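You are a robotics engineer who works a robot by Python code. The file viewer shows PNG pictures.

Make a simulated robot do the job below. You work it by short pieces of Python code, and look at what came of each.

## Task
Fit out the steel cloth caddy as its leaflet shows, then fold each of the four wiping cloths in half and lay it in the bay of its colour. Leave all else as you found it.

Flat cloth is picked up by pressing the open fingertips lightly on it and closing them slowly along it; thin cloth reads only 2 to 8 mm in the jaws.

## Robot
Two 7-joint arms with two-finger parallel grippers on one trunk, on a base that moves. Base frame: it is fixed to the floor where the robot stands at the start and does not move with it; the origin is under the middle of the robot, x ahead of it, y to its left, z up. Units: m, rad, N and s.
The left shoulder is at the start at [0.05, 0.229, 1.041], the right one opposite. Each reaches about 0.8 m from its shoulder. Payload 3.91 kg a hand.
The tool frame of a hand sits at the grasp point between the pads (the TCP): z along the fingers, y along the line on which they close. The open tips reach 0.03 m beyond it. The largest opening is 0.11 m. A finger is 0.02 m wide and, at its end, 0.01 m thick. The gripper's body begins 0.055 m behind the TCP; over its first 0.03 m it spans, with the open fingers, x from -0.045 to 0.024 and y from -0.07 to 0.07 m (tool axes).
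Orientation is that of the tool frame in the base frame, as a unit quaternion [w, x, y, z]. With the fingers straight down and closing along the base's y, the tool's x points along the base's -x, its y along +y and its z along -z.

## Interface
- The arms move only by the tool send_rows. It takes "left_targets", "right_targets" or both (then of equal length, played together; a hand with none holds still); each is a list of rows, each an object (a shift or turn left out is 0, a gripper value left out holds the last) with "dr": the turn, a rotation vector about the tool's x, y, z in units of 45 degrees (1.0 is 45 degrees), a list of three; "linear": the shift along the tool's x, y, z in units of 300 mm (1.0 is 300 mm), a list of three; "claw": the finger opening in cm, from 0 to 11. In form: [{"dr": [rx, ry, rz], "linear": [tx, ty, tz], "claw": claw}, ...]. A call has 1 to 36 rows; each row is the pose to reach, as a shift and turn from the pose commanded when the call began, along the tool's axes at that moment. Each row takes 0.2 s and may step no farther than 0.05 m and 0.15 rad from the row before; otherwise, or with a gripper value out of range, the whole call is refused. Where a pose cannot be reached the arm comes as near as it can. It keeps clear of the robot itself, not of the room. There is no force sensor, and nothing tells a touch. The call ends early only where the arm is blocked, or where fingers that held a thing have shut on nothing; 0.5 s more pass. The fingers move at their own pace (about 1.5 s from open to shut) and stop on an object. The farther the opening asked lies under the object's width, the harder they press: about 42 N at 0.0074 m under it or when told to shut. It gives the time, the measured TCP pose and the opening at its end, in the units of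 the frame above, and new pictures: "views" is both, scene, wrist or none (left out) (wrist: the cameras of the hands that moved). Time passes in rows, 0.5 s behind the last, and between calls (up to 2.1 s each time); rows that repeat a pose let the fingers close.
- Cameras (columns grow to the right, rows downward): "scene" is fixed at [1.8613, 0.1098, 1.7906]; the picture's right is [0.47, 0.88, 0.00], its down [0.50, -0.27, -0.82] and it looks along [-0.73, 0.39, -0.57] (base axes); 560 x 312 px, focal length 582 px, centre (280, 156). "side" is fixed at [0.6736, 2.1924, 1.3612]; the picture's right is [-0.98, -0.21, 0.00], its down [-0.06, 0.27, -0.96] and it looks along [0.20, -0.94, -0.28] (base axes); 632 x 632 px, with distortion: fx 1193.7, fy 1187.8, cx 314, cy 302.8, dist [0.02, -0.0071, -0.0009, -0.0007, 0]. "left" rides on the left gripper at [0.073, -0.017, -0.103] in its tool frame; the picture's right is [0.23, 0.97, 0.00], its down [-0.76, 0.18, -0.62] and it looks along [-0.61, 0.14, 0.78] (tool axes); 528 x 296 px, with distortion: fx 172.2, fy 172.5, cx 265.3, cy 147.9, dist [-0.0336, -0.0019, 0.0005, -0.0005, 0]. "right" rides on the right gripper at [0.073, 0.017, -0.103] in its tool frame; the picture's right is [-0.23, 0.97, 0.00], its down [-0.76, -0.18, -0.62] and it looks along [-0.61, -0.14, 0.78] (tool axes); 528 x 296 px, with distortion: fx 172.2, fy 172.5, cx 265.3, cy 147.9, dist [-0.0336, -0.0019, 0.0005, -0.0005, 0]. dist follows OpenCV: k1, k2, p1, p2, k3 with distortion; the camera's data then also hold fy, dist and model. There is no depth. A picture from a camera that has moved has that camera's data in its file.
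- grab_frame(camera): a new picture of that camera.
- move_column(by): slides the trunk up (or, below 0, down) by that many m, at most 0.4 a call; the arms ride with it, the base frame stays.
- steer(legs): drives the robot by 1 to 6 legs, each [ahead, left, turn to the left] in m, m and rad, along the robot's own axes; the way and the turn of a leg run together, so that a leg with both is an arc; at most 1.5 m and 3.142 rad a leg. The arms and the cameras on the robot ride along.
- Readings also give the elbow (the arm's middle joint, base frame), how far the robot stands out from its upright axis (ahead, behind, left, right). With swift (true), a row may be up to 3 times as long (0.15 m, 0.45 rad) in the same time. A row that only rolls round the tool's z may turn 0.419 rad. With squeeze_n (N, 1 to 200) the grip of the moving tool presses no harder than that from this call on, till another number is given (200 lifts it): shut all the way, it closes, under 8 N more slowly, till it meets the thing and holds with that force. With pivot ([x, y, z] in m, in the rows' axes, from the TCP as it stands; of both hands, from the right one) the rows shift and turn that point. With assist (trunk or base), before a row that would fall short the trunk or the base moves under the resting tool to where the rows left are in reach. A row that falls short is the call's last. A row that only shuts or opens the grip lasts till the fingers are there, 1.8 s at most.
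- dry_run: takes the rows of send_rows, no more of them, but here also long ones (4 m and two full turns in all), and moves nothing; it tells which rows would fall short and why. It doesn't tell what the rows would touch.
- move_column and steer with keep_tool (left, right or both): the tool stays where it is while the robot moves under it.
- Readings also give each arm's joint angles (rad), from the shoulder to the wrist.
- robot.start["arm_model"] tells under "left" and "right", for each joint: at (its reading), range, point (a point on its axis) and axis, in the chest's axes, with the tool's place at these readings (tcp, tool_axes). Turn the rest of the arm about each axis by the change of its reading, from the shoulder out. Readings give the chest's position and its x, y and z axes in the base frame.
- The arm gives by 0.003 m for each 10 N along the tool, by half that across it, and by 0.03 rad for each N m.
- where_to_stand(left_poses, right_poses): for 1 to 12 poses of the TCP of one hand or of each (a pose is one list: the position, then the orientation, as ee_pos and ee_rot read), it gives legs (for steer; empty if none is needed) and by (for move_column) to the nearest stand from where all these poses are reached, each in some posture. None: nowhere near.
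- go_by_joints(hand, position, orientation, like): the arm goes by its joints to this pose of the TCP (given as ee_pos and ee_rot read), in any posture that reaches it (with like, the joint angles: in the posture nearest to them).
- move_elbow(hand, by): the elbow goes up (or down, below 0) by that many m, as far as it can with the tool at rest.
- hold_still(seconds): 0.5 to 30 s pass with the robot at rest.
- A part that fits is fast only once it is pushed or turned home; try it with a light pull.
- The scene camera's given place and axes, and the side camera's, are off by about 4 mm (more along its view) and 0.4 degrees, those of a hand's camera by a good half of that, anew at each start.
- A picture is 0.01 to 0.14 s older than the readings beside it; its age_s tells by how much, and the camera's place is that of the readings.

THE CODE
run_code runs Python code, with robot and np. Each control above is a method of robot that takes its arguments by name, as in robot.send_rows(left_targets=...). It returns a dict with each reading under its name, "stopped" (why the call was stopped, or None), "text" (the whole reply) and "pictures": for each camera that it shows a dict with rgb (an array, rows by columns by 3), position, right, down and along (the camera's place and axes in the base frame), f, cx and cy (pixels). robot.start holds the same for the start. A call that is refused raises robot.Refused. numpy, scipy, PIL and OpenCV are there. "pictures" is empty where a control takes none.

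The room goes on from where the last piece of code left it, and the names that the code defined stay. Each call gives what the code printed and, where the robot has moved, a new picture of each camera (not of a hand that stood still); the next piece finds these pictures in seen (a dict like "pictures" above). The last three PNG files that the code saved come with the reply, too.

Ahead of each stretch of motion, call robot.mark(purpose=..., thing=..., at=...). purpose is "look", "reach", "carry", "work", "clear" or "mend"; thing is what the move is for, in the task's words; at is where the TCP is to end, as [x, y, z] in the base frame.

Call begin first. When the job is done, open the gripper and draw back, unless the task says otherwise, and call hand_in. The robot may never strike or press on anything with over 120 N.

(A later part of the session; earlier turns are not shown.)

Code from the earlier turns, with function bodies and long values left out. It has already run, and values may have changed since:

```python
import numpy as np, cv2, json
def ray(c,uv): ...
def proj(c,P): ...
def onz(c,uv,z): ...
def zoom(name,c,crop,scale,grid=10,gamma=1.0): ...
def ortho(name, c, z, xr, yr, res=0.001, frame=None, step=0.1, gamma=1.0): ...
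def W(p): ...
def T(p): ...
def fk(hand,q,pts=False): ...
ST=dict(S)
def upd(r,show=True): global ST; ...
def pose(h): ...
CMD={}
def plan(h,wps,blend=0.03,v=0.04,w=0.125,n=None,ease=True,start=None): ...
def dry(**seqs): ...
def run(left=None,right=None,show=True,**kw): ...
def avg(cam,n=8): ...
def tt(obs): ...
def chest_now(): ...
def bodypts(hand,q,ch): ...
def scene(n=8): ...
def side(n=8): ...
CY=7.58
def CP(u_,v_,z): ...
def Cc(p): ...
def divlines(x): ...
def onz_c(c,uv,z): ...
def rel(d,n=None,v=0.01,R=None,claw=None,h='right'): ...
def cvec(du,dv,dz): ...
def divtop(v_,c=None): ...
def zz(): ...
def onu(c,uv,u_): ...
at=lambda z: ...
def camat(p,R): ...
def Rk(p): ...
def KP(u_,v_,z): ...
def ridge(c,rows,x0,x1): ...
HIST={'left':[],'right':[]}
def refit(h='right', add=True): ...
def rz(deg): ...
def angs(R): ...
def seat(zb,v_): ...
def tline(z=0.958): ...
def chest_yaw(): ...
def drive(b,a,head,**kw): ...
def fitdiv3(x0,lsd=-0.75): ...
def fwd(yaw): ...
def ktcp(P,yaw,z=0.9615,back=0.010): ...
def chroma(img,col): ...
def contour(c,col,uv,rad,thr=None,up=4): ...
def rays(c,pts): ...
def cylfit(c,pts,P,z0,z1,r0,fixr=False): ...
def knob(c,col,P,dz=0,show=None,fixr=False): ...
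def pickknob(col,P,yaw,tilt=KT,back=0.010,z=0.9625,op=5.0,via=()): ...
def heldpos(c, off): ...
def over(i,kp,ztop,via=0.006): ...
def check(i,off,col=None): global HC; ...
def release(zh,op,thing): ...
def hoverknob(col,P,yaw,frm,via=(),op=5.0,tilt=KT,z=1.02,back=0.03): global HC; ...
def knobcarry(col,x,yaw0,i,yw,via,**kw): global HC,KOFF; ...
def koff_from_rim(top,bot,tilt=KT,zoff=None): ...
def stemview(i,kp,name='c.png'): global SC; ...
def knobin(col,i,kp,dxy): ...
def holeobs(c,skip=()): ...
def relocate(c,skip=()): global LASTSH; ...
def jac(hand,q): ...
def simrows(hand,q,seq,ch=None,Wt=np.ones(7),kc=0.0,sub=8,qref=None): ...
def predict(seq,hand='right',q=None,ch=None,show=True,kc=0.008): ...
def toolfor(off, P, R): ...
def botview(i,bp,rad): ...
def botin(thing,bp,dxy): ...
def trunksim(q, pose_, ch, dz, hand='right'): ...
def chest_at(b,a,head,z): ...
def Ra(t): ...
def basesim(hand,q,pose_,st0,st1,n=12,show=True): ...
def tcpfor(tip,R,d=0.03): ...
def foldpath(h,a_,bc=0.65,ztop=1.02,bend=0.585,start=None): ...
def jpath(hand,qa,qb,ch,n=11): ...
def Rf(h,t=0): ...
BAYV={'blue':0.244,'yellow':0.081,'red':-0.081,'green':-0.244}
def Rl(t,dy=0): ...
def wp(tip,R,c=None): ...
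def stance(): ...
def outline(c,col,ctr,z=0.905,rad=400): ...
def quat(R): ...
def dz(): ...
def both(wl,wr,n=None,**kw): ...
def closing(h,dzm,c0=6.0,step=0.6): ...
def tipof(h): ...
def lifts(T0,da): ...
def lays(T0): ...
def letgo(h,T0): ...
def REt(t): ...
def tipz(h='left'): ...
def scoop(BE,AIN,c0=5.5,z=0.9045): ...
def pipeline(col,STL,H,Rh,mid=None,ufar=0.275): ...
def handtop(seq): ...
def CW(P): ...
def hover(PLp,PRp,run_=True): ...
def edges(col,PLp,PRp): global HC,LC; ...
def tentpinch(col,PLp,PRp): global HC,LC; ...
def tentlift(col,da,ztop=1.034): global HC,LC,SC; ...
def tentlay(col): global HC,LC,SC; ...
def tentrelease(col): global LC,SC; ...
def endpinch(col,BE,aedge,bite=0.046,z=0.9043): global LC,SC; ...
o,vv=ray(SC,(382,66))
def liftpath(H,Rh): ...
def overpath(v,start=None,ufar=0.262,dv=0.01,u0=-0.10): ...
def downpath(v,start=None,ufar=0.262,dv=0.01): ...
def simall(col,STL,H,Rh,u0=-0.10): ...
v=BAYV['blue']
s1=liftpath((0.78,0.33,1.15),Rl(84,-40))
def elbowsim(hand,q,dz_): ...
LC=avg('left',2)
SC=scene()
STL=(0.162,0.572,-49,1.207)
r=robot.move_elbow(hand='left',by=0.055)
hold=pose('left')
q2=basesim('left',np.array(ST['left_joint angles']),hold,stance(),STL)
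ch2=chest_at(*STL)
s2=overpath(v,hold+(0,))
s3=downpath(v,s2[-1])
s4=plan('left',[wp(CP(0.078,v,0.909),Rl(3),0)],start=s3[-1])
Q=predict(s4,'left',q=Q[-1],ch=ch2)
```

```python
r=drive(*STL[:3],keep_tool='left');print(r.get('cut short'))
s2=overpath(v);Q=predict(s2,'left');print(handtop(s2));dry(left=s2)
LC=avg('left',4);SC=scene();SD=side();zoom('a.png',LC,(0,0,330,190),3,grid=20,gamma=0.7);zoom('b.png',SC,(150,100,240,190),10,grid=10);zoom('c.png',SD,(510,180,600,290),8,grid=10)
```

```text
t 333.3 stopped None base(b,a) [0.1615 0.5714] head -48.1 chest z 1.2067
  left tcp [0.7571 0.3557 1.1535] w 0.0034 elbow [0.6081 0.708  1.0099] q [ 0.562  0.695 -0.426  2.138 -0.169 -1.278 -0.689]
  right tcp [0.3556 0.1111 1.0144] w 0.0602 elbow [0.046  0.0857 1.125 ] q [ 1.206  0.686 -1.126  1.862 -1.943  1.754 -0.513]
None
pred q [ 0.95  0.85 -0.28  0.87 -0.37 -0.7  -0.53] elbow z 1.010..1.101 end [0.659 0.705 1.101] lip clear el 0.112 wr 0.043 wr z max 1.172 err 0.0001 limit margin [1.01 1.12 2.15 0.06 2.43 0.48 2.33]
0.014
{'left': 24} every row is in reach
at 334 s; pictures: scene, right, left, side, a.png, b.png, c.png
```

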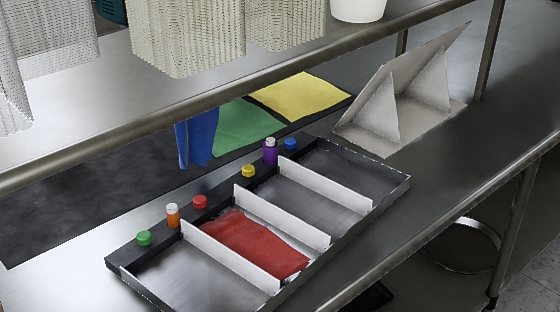

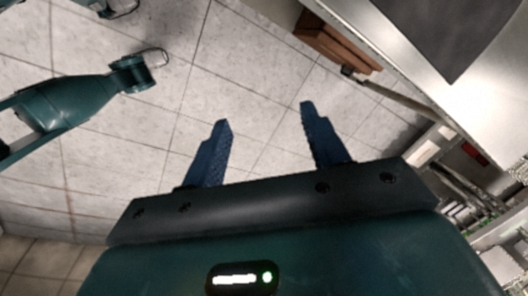

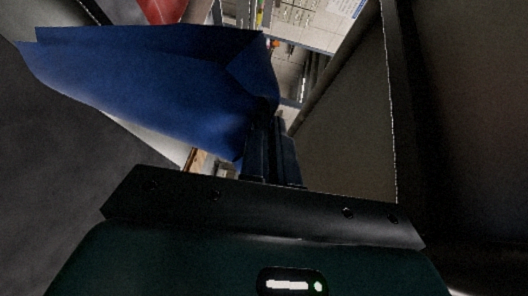

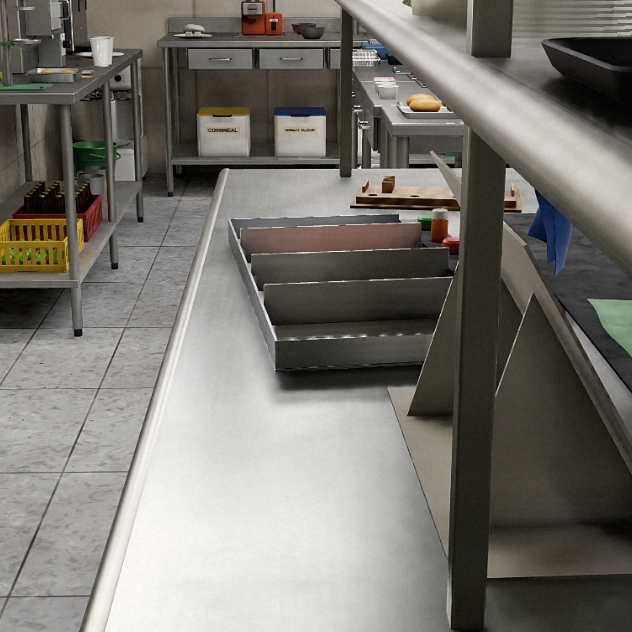

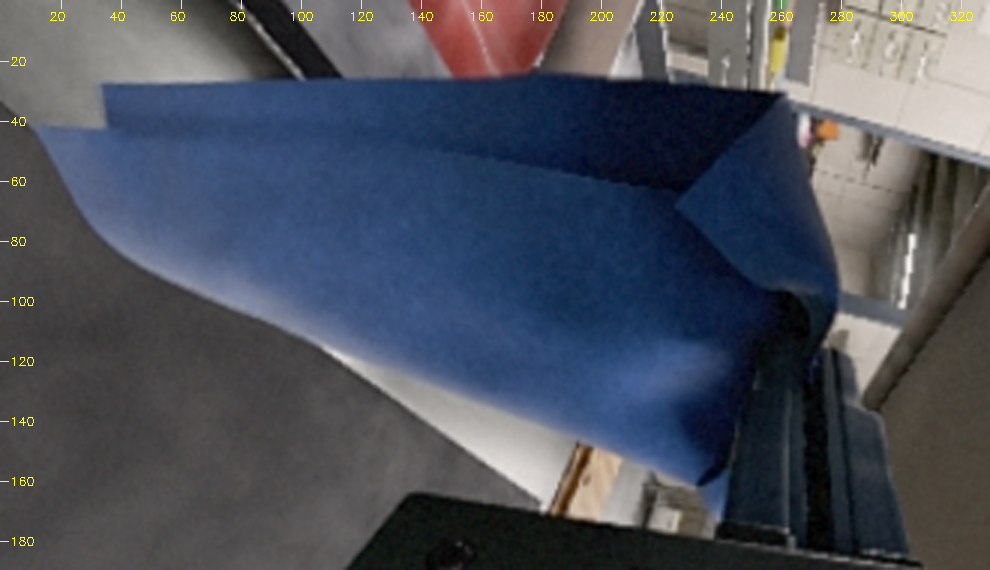

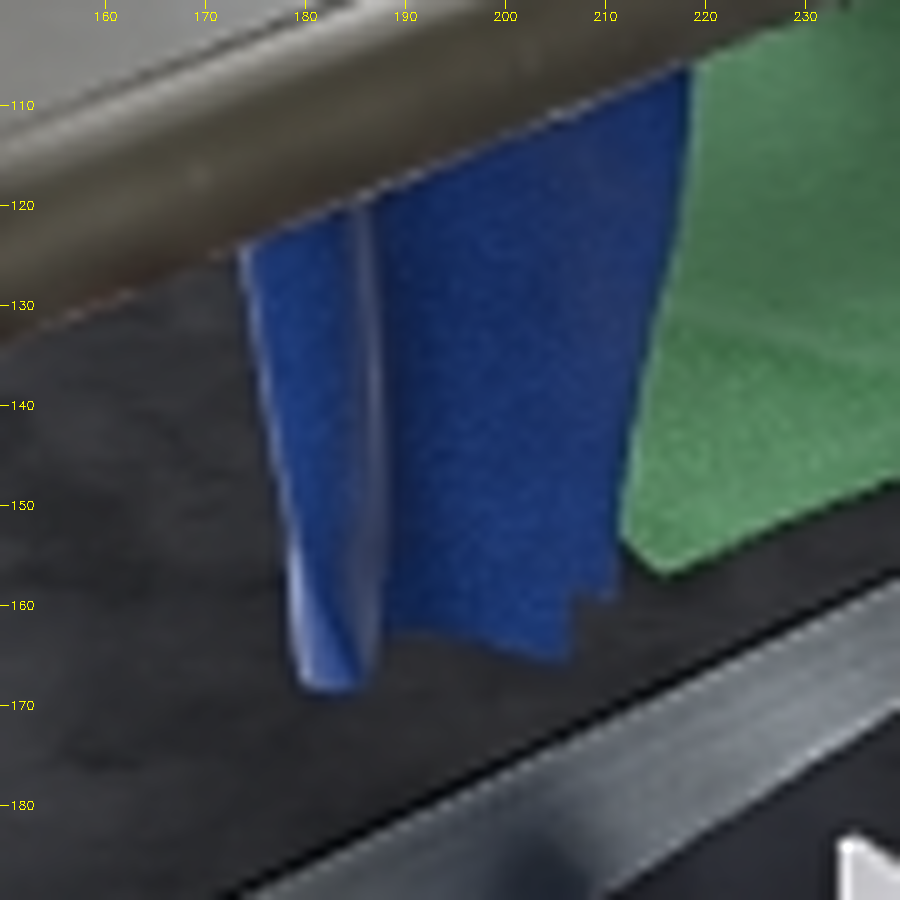

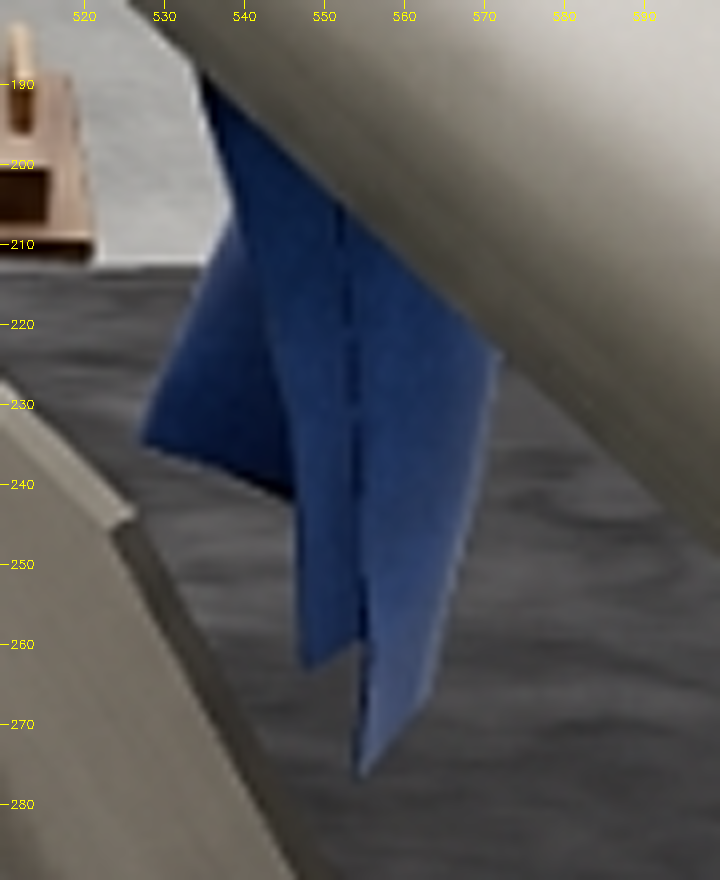

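```python
pl,Rl_=pose('left');tp=T(pl+0.03*Rl_[:,2])
for o in([(SC,(183,168.5)),(SD,(527,234.5))],[(SC,(206.5,165.5)),(SD,(554.5,277))],[(SC,(211,159.5)),(SD,(547.5,263))]):
    P,e=tt(o);d=P-tp;print(P,e,'ahead %.3f left %.3f down %.3f'%(d@fwd(CY-40),d@fwd(CY+50),-d[2]))
s2=overpath(v,dv=0.012,ufar=0.258)
r=run(left=s2);refit('left')
LC=avg('left',2);SC=scene();SD=side()
zoom('a.png',SC,(260,60,430,240),5,grid=10);zoom('b.png',SD,(220,100,480,390),3,grid=20)
```

```text
[0.8212 0.2707 0.9645] [0.0007, 0.0007] ahead 0.070 left -0.038 down 0.186
[0.7964 0.3547 0.9216] [0.0, 0.0] ahead 0.004 left 0.020 down 0.229
[0.809  0.3615 0.9439] [0.0001, 0.0001] ahead 0.011 left 0.032 down 0.206
t 339.3 stopped None base(b,a) [0.1615 0.5714] head -48.1 chest z 1.2074
  left tcp [1.1088 0.6066 1.1477] w 0.0034 elbow [0.6572 0.7077 1.0958] q [ 0.92   0.846 -0.243  0.908 -0.365 -0.716 -0.552]
  right tcp [0.3556 0.1113 1.0145] w 0.0602 elbow [0.046  0.0857 1.125 ] q [ 1.204  0.686 -1.126  1.862 -1.944  1.752 -0.513]
  err left [-0.4351 -0.3046  0.0853] mm [-0.0157  0.0101 -0.1052] deg
at 341 s; pictures: scene, left, side, a.png, b.png
```

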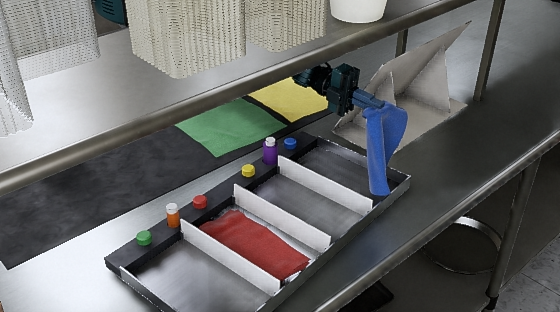

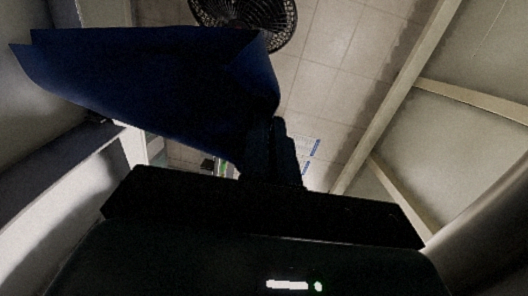

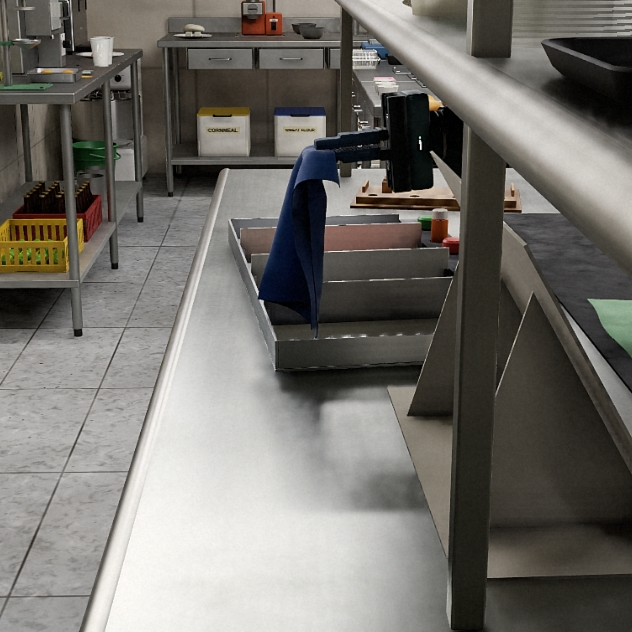

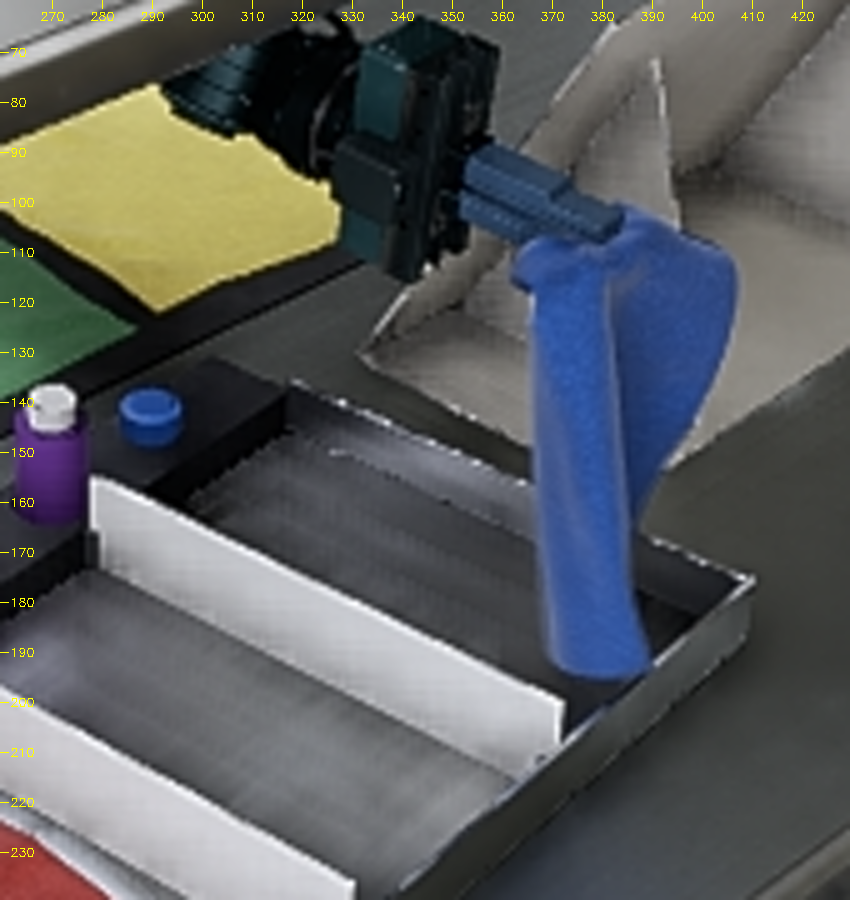

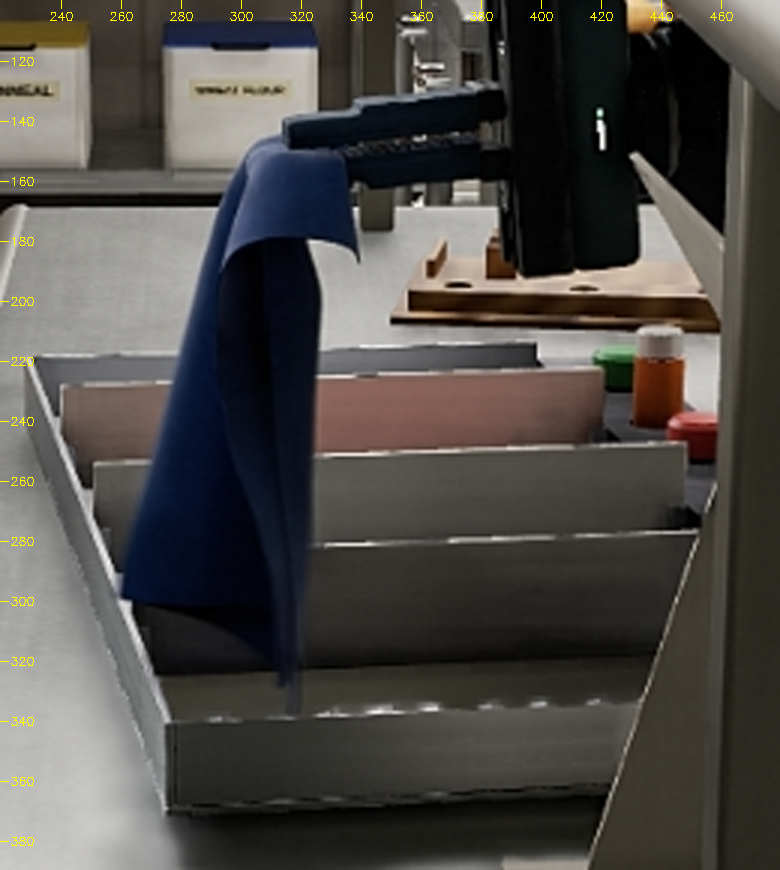

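```python
s3=plan('left',[wp(CP(0.238,v+0.016,1.128),Rl(82,-8),0),wp(CP(0.226,v+0.016,1.085),Rl(75,-8),0),wp(CP(0.168,v+0.01,1.018),Rl(56,-5),0),wp(CP(0.112,v+0.003,0.97),Rl(32),0),wp(CP(0.085,v,0.95),Rl(17),0)],v=0.018,w=0.1,blend=0.012)
Q=predict(s3,'left');print(len(s3),handtop(s3));dry(left=s3)
r=run(left=s3)
def bayview(v):
    global LC,SC,SD
    LC=avg('left',4);SC=scene();SD=side()
    u0,v0=proj(SC,W(CP(0.17,v,0.91)))[0].round().astype(int);y1=min(312,v0+70)
    zoom('a.png',SC,(u0-85,y1-140,u0+85,y1),6,grid=10,gamma=0.8)
    ortho('b.png',LC,0.909,(0.0,0.34),(v-0.12,v+0.12),0.0004,frame=CW,step=0.05,gamma=0.7)
    zoom('c.png',LC,(160,10,400,190),4,grid=10,gamma=0.65)
bayview(v)
```

```text
pred q [ 0.86  0.85 -0.25  1.01  0.57 -1.64 -0.9 ] elbow z 1.074..1.091 end [0.653 0.713 1.086] lip clear el 0.123 wr 0.147 wr z max 1.162 err 0.0000 limit margin [1.57 1.25 2.32 0.95 2.29 0.37 2.1 ]
17 0.04
{'left': 17} every row is in reach
t 344.5 stopped None base(b,a) [0.1615 0.5714] head -48.1 chest z 1.2074
  left tcp [0.9604 0.5758 0.9785] w 0.0031 elbow [0.652  0.7111 1.0841] q [ 0.857  0.838 -0.223  1.011  0.548 -1.644 -0.916]
  right tcp [0.3557 0.1114 1.0145] w 0.0602 elbow [0.046  0.0857 1.125 ] q [ 1.204  0.686 -1.126  1.862 -1.944  1.752 -0.513]
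  err left [ 0.188   0.7766 -0.1891] mm [ 0.1097  0.0462 -0.0857] deg
at 345 s; pictures: scene, left, side, a.png, b.png, c.png
```

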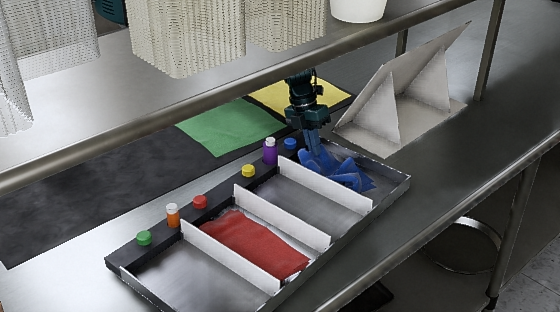

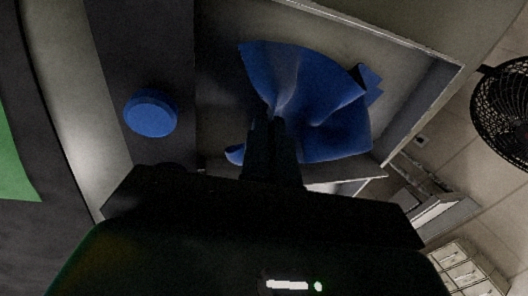

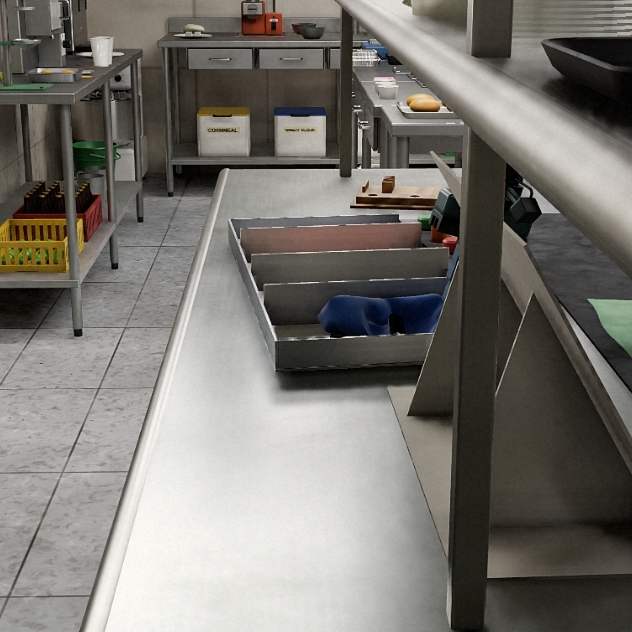

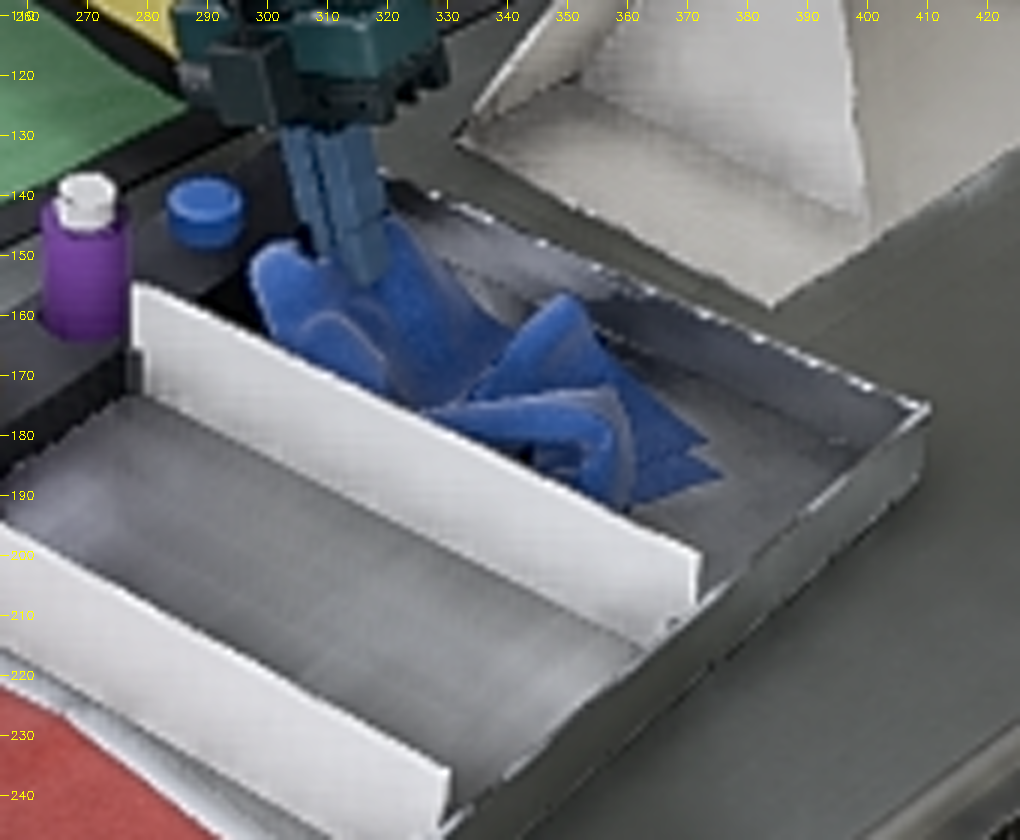

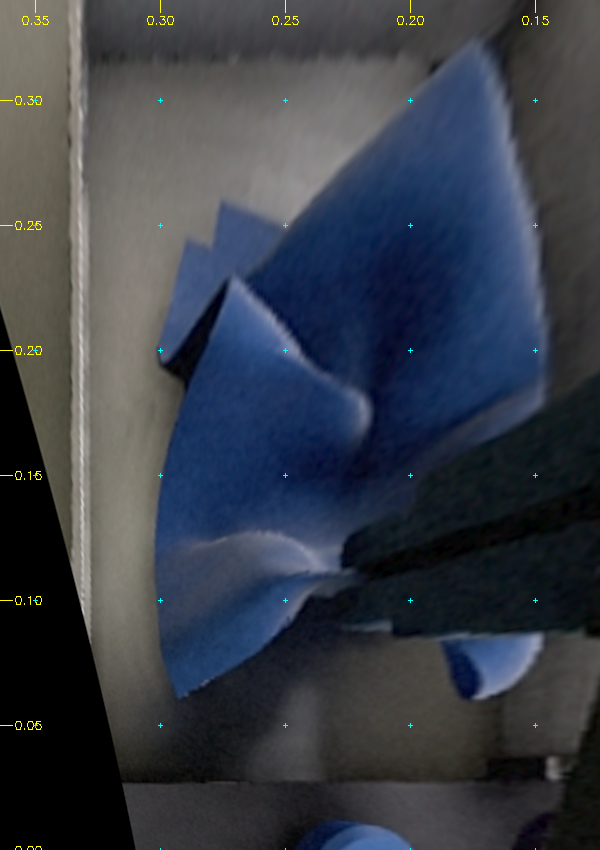

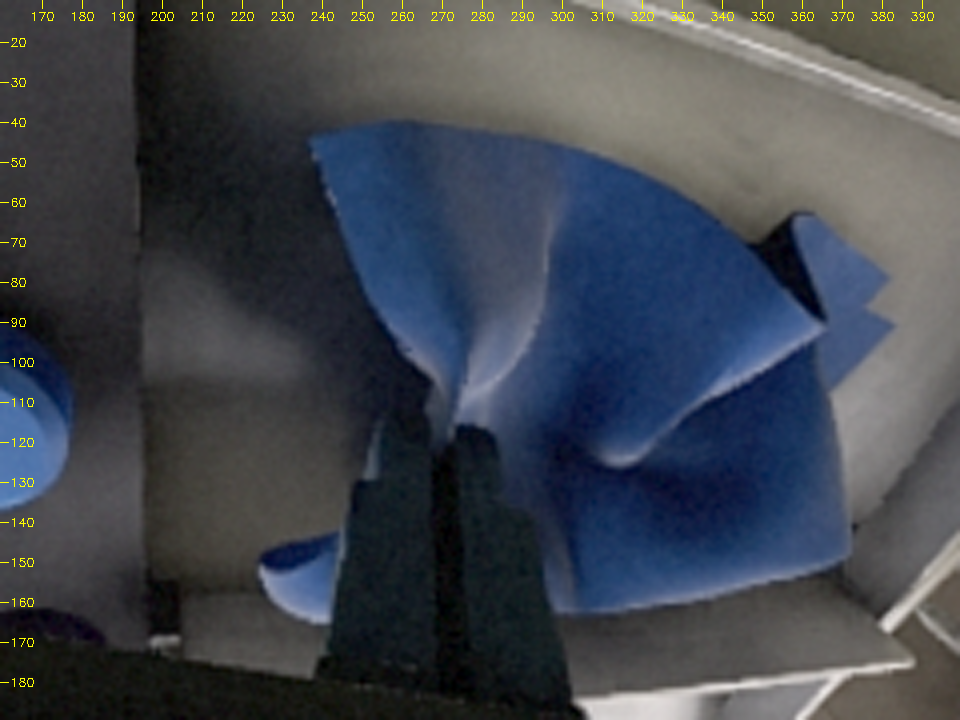

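```python
s=plan('left',[wp(CP(0.13,v+0.003,1.01),Rl(42),0),wp(CP(0.21,v+0.008,1.11),Rl(74,-3),0),wp(CP(0.262,v+0.012,1.155),Rl(86,-4),0),wp(CP(0.283,v+0.012,1.152),Rl(86,-4),0)],v=0.025,w=0.12,blend=0.02)
Q=predict(s,'left');print(len(s),handtop(s));dry(left=s)
robot.mark(purpose='mend',thing='blue wiping cloth',at=s[-1][0].tolist())
r=run(left=s);refit('left')
LC=avg('left',2);SC=scene();SD=side()
zoom('a.png',SC,(280,60,450,240),5,grid=10);zoom('b.png',SD,(200,100,460,390),3,grid=20)
```

```text
pred q [ 1.04  0.87 -0.35  0.72 -0.32 -0.53 -0.55] elbow z 1.079..1.120 end [0.666 0.702 1.12 ] lip clear el 0.092 wr 0.129 wr z max 1.176 err 0.0001 limit margin [1.68 1.25 2.22 0.69 2.33 0.39 2.11]
13 0.027
{'left': 13} every row is in reach
t 347.6 stopped None base(b,a) [0.1615 0.5714] head -48.1 chest z 1.2074
  left tcp [1.1342 0.6124 1.154 ] w 0.0031 elbow [0.6659 0.7005 1.12  ] q [ 1.047  0.86  -0.337  0.714 -0.326 -0.529 -0.56 ]
  right tcp [0.3556 0.1113 1.0145] w 0.0602 elbow [0.046  0.0857 1.125 ] q [ 1.204  0.686 -1.126  1.862 -1.944  1.752 -0.513]
  err left [ 0.4432  0.1415 -0.0927] mm [ 0.1285 -0.0686  0.1754] deg
at 349 s; pictures: scene, left, side, a.png, b.png
```

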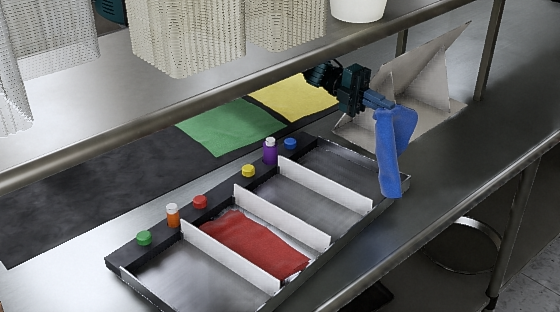

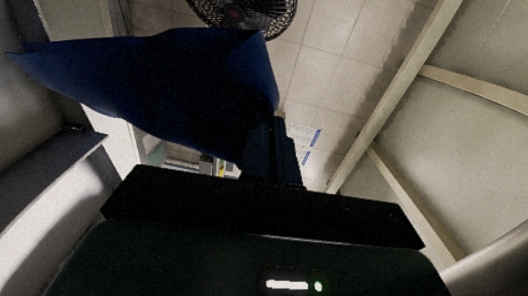

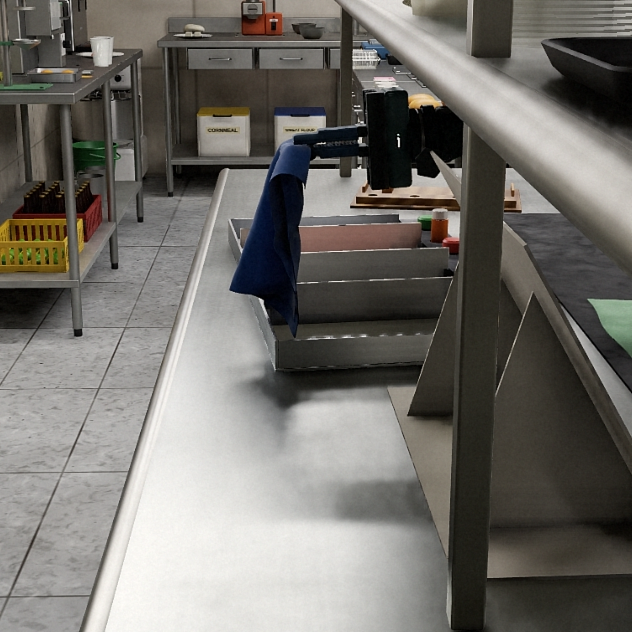

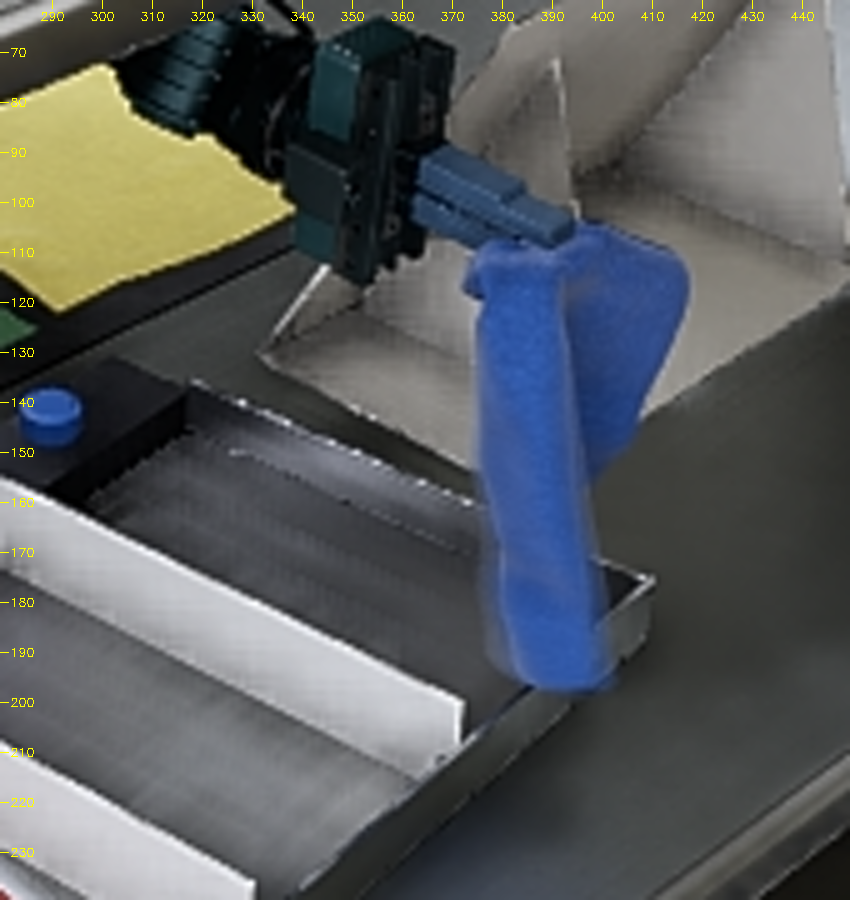

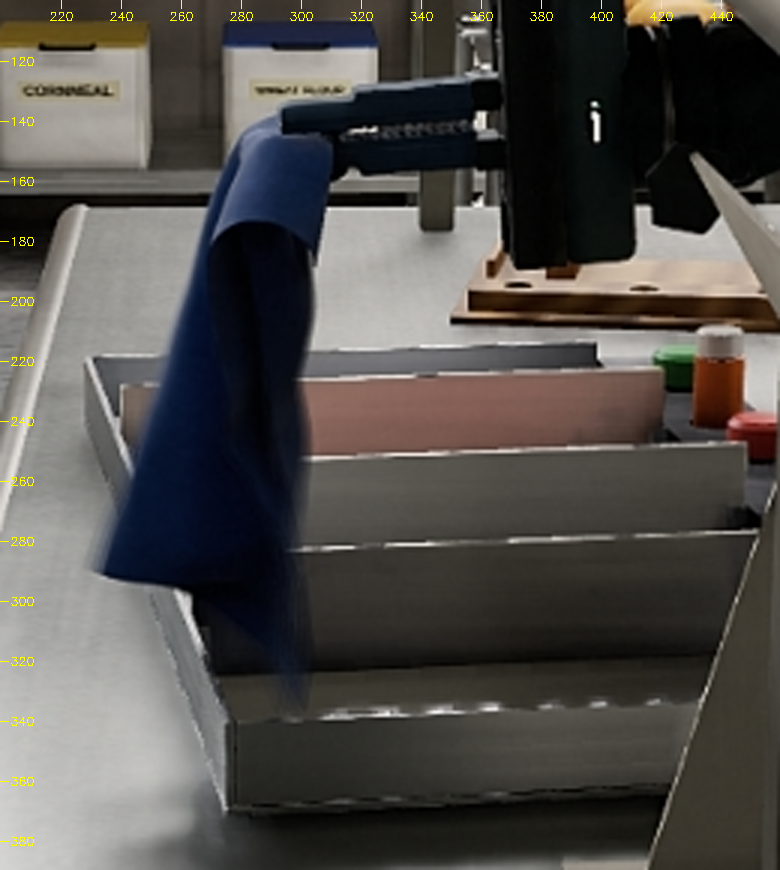

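```python
s=plan('left',[wp(CP(0.268,v+0.012,1.128),Rl(83,-4),0),wp(CP(0.245,v+0.011,1.108),Rl(78,-4),0),wp(CP(0.215,v+0.009,1.086),Rl(70,-3),0),wp(CP(0.172,v+0.006,1.05),Rl(58,-2),0)],v=0.02,w=0.1,blend=0.008)
Q=predict(s,'left');print(len(s),handtop(s))
robot.mark(purpose='carry',thing='blue wiping cloth',at=W(tcpfor(CP(0.066,v,0.909),Rl(5))).tolist())
r=run(left=s);bayview(v);zoom('b.png',SD,(200,160,460,390),4,grid=20,gamma=0.8);zoom('c.png',LC,(60,0,400,190),3,grid=20,gamma=0.6)
```

```text
pred q [ 0.71  0.97 -0.27  1.27  0.21 -1.19 -0.71] elbow z 1.083..1.114 end [0.644 0.757 1.083] lip clear el 0.098 wr 0.136 wr z max 1.167 err 0.0001 limit margin [1.66 1.27 2.24 0.73 2.57 0.82 2.29]
9 0.034
t 351.1 stopped None base(b,a) [0.1615 0.5714] head -48.1 chest z 1.2074
  left tcp [1.0293 0.592  1.0659] w 0.0031 elbow [0.6434 0.7573 1.0818] q [ 0.705  0.962 -0.253  1.269  0.202 -1.185 -0.724]
  right tcp [0.3558 0.1113 1.0145] w 0.0602 elbow [0.046  0.0857 1.125 ] q [ 1.204  0.686 -1.126  1.862 -1.944  1.752 -0.513]
  err left [0.232  0.885  0.0024] mm [ 0.2919 -0.1435 -0.2685] deg
at 351 s; pictures: scene, left, side, a.png, b.png, c.png
```

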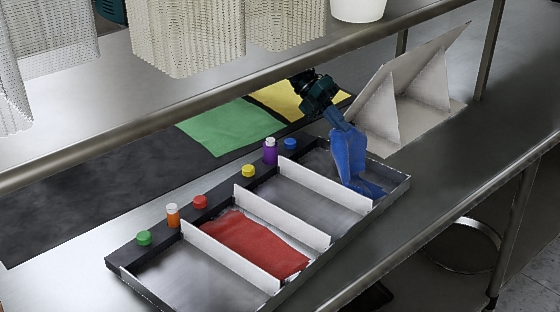

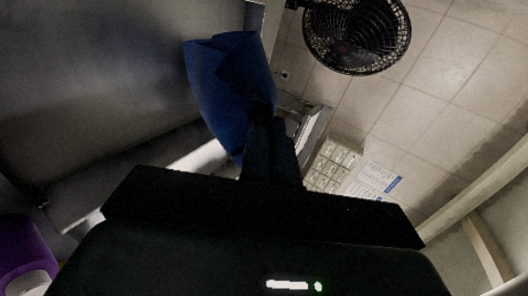

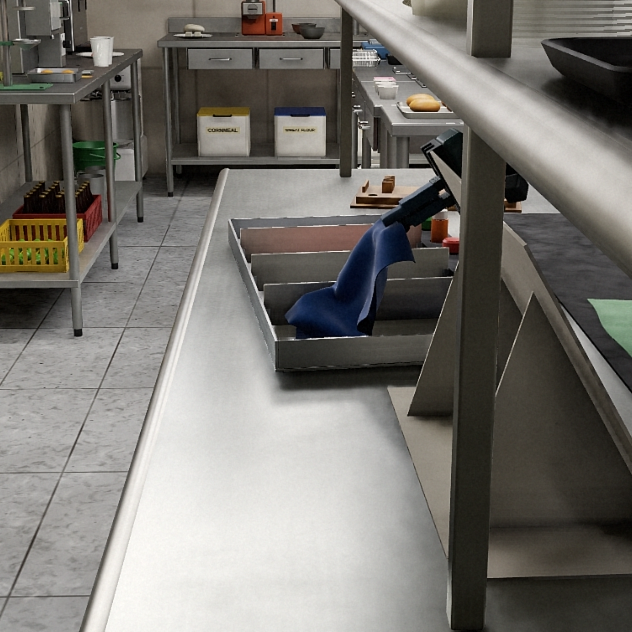

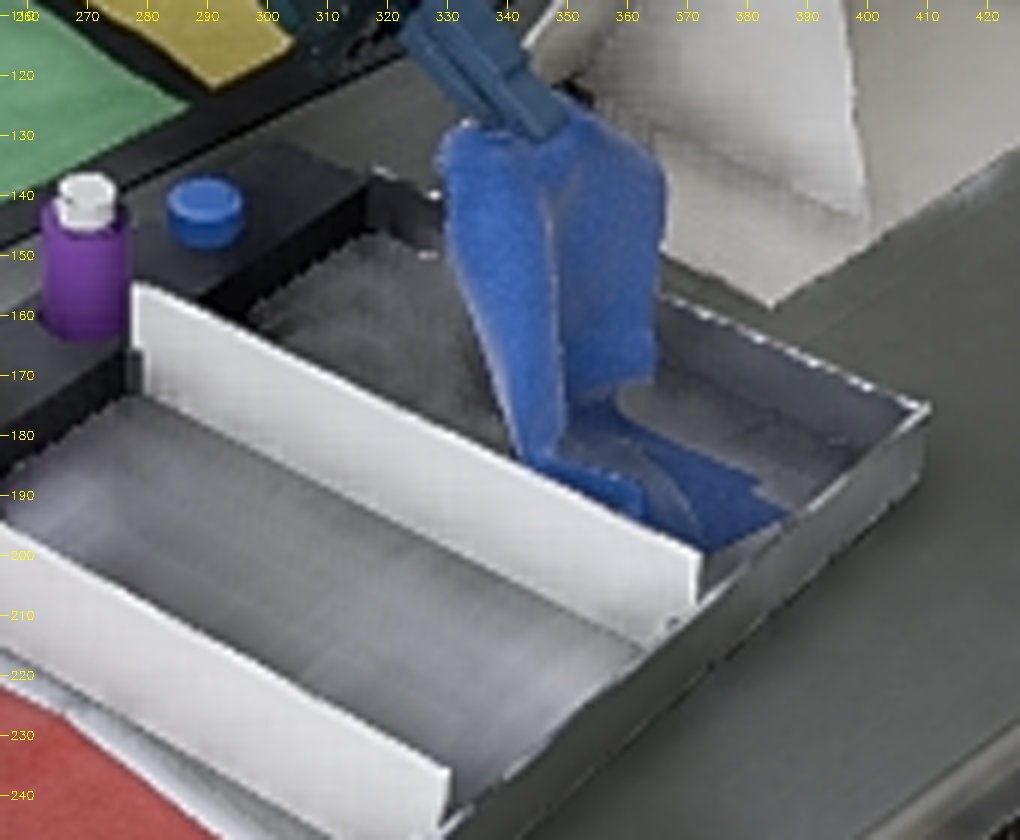

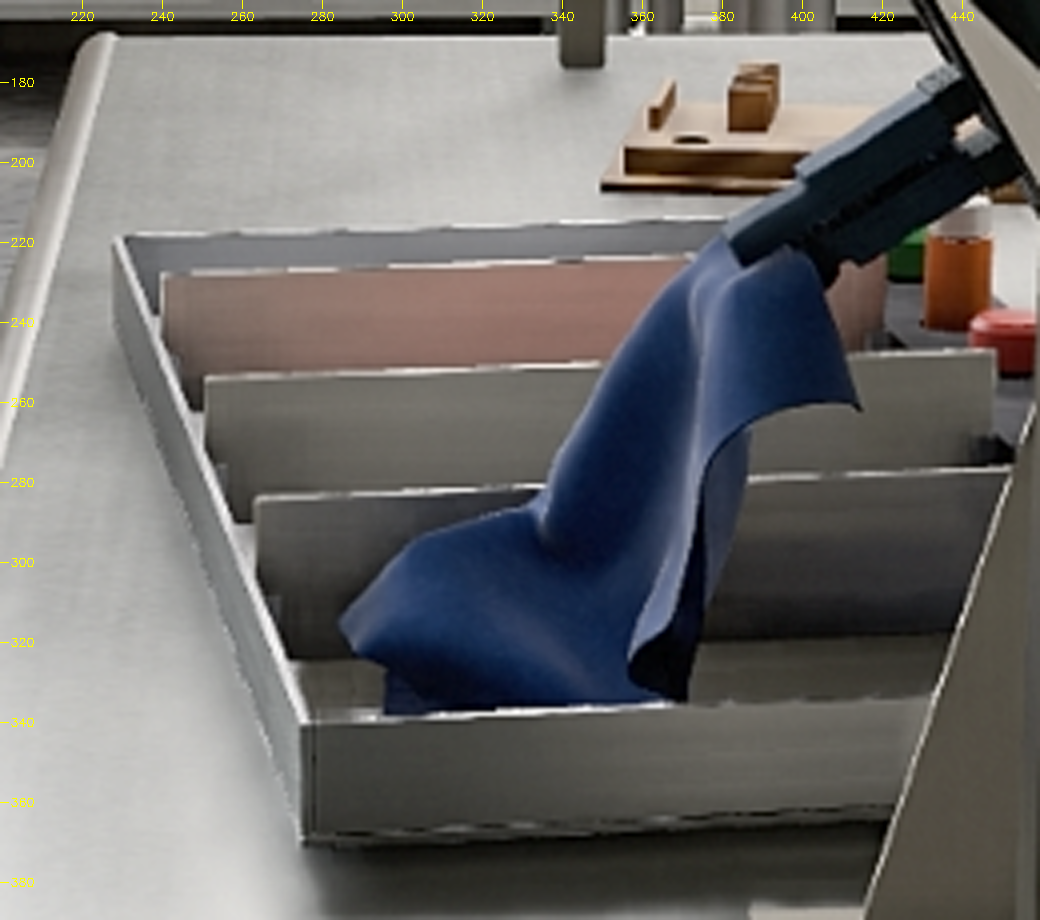

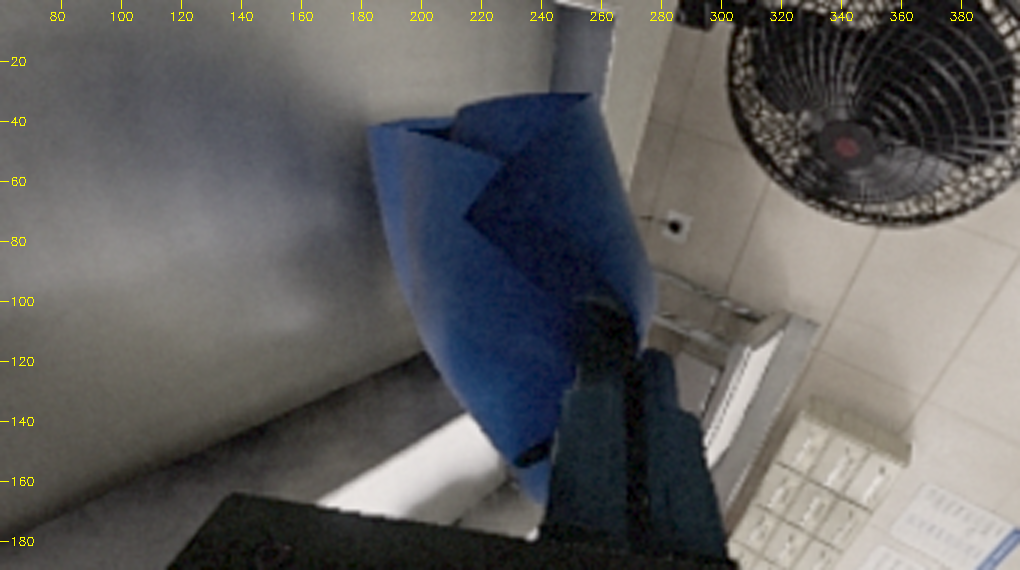

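```python
for uv in[(387.5,193),(381,187),(360,173.5)]: print(uv,Cc(T(onz(SC,uv,0.909))).round(3))
for o in([(SC,(362.5,189)),(SD,(302,296))],[(SC,(345,183.5)),(SD,(334,285))],[(SC,(364,171)),(SD,(358,322))]):
    P,e=tt(o);print(Cc(P).round(3),e)
```

```text
(387.5, 193) [0.292 0.269 0.909]
(381, 187) [0.267 0.279 0.909]
(360, 173.5) [0.195 0.292 0.909]
[0.265 0.193 0.952] [0.0002, 0.0002]
[0.224 0.177 0.959] [0.0019, 0.0019]
[0.213 0.275 0.938] [0.0037, 0.0037]
at 351 s; pictures: none, as the robot has not moved
```

```python
s=plan('left',[wp(CP(0.13,v+0.008,1.017),Rl(44),0),wp(CP(0.098,v+0.008,0.982),Rl(28),0),wp(CP(0.077,v+0.006,0.948),Rl(15),0),wp(CP(0.07,v+0.005,0.93),Rl(8),0)],v=0.016,w=0.1,blend=0.008)
Q=predict(s,'left');print(len(s),handtop(s));dry(left=s)
r=run(left=s);bayview(v)
```

```text
pred q [ 0.91  0.82 -0.24  0.87  0.62 -1.7  -0.97] elbow z 1.079..1.091 end [0.656 0.701 1.091] lip clear el 0.122 wr 0.126 wr z max 1.177 err 0.0000 limit margin [1.66 1.22 2.32 0.84 2.25 0.31 2.03]
11 0.102
{'left': 11} every row is in reach
t 353.9 stopped None base(b,a) [0.1615 0.5714] head -48.1 chest z 1.2074
  left tcp [0.9491 0.5785 0.9598] w 0.0031 elbow [0.6555 0.7    1.0911] q [ 0.915  0.815 -0.234  0.869  0.607 -1.7   -0.977]
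  right tcp [0.3557 0.1112 1.0144] w 0.0602 elbow [0.046  0.0857 1.125 ] q [ 1.204  0.686 -1.126  1.862 -1.944  1.752 -0.513]
  err left [-0.1295 -0.1428  0.092 ] mm [ 0.0235  0.0845 -0.1163] deg
at 354 s; pictures: scene, left, side, a.png, b.png, c.png
```

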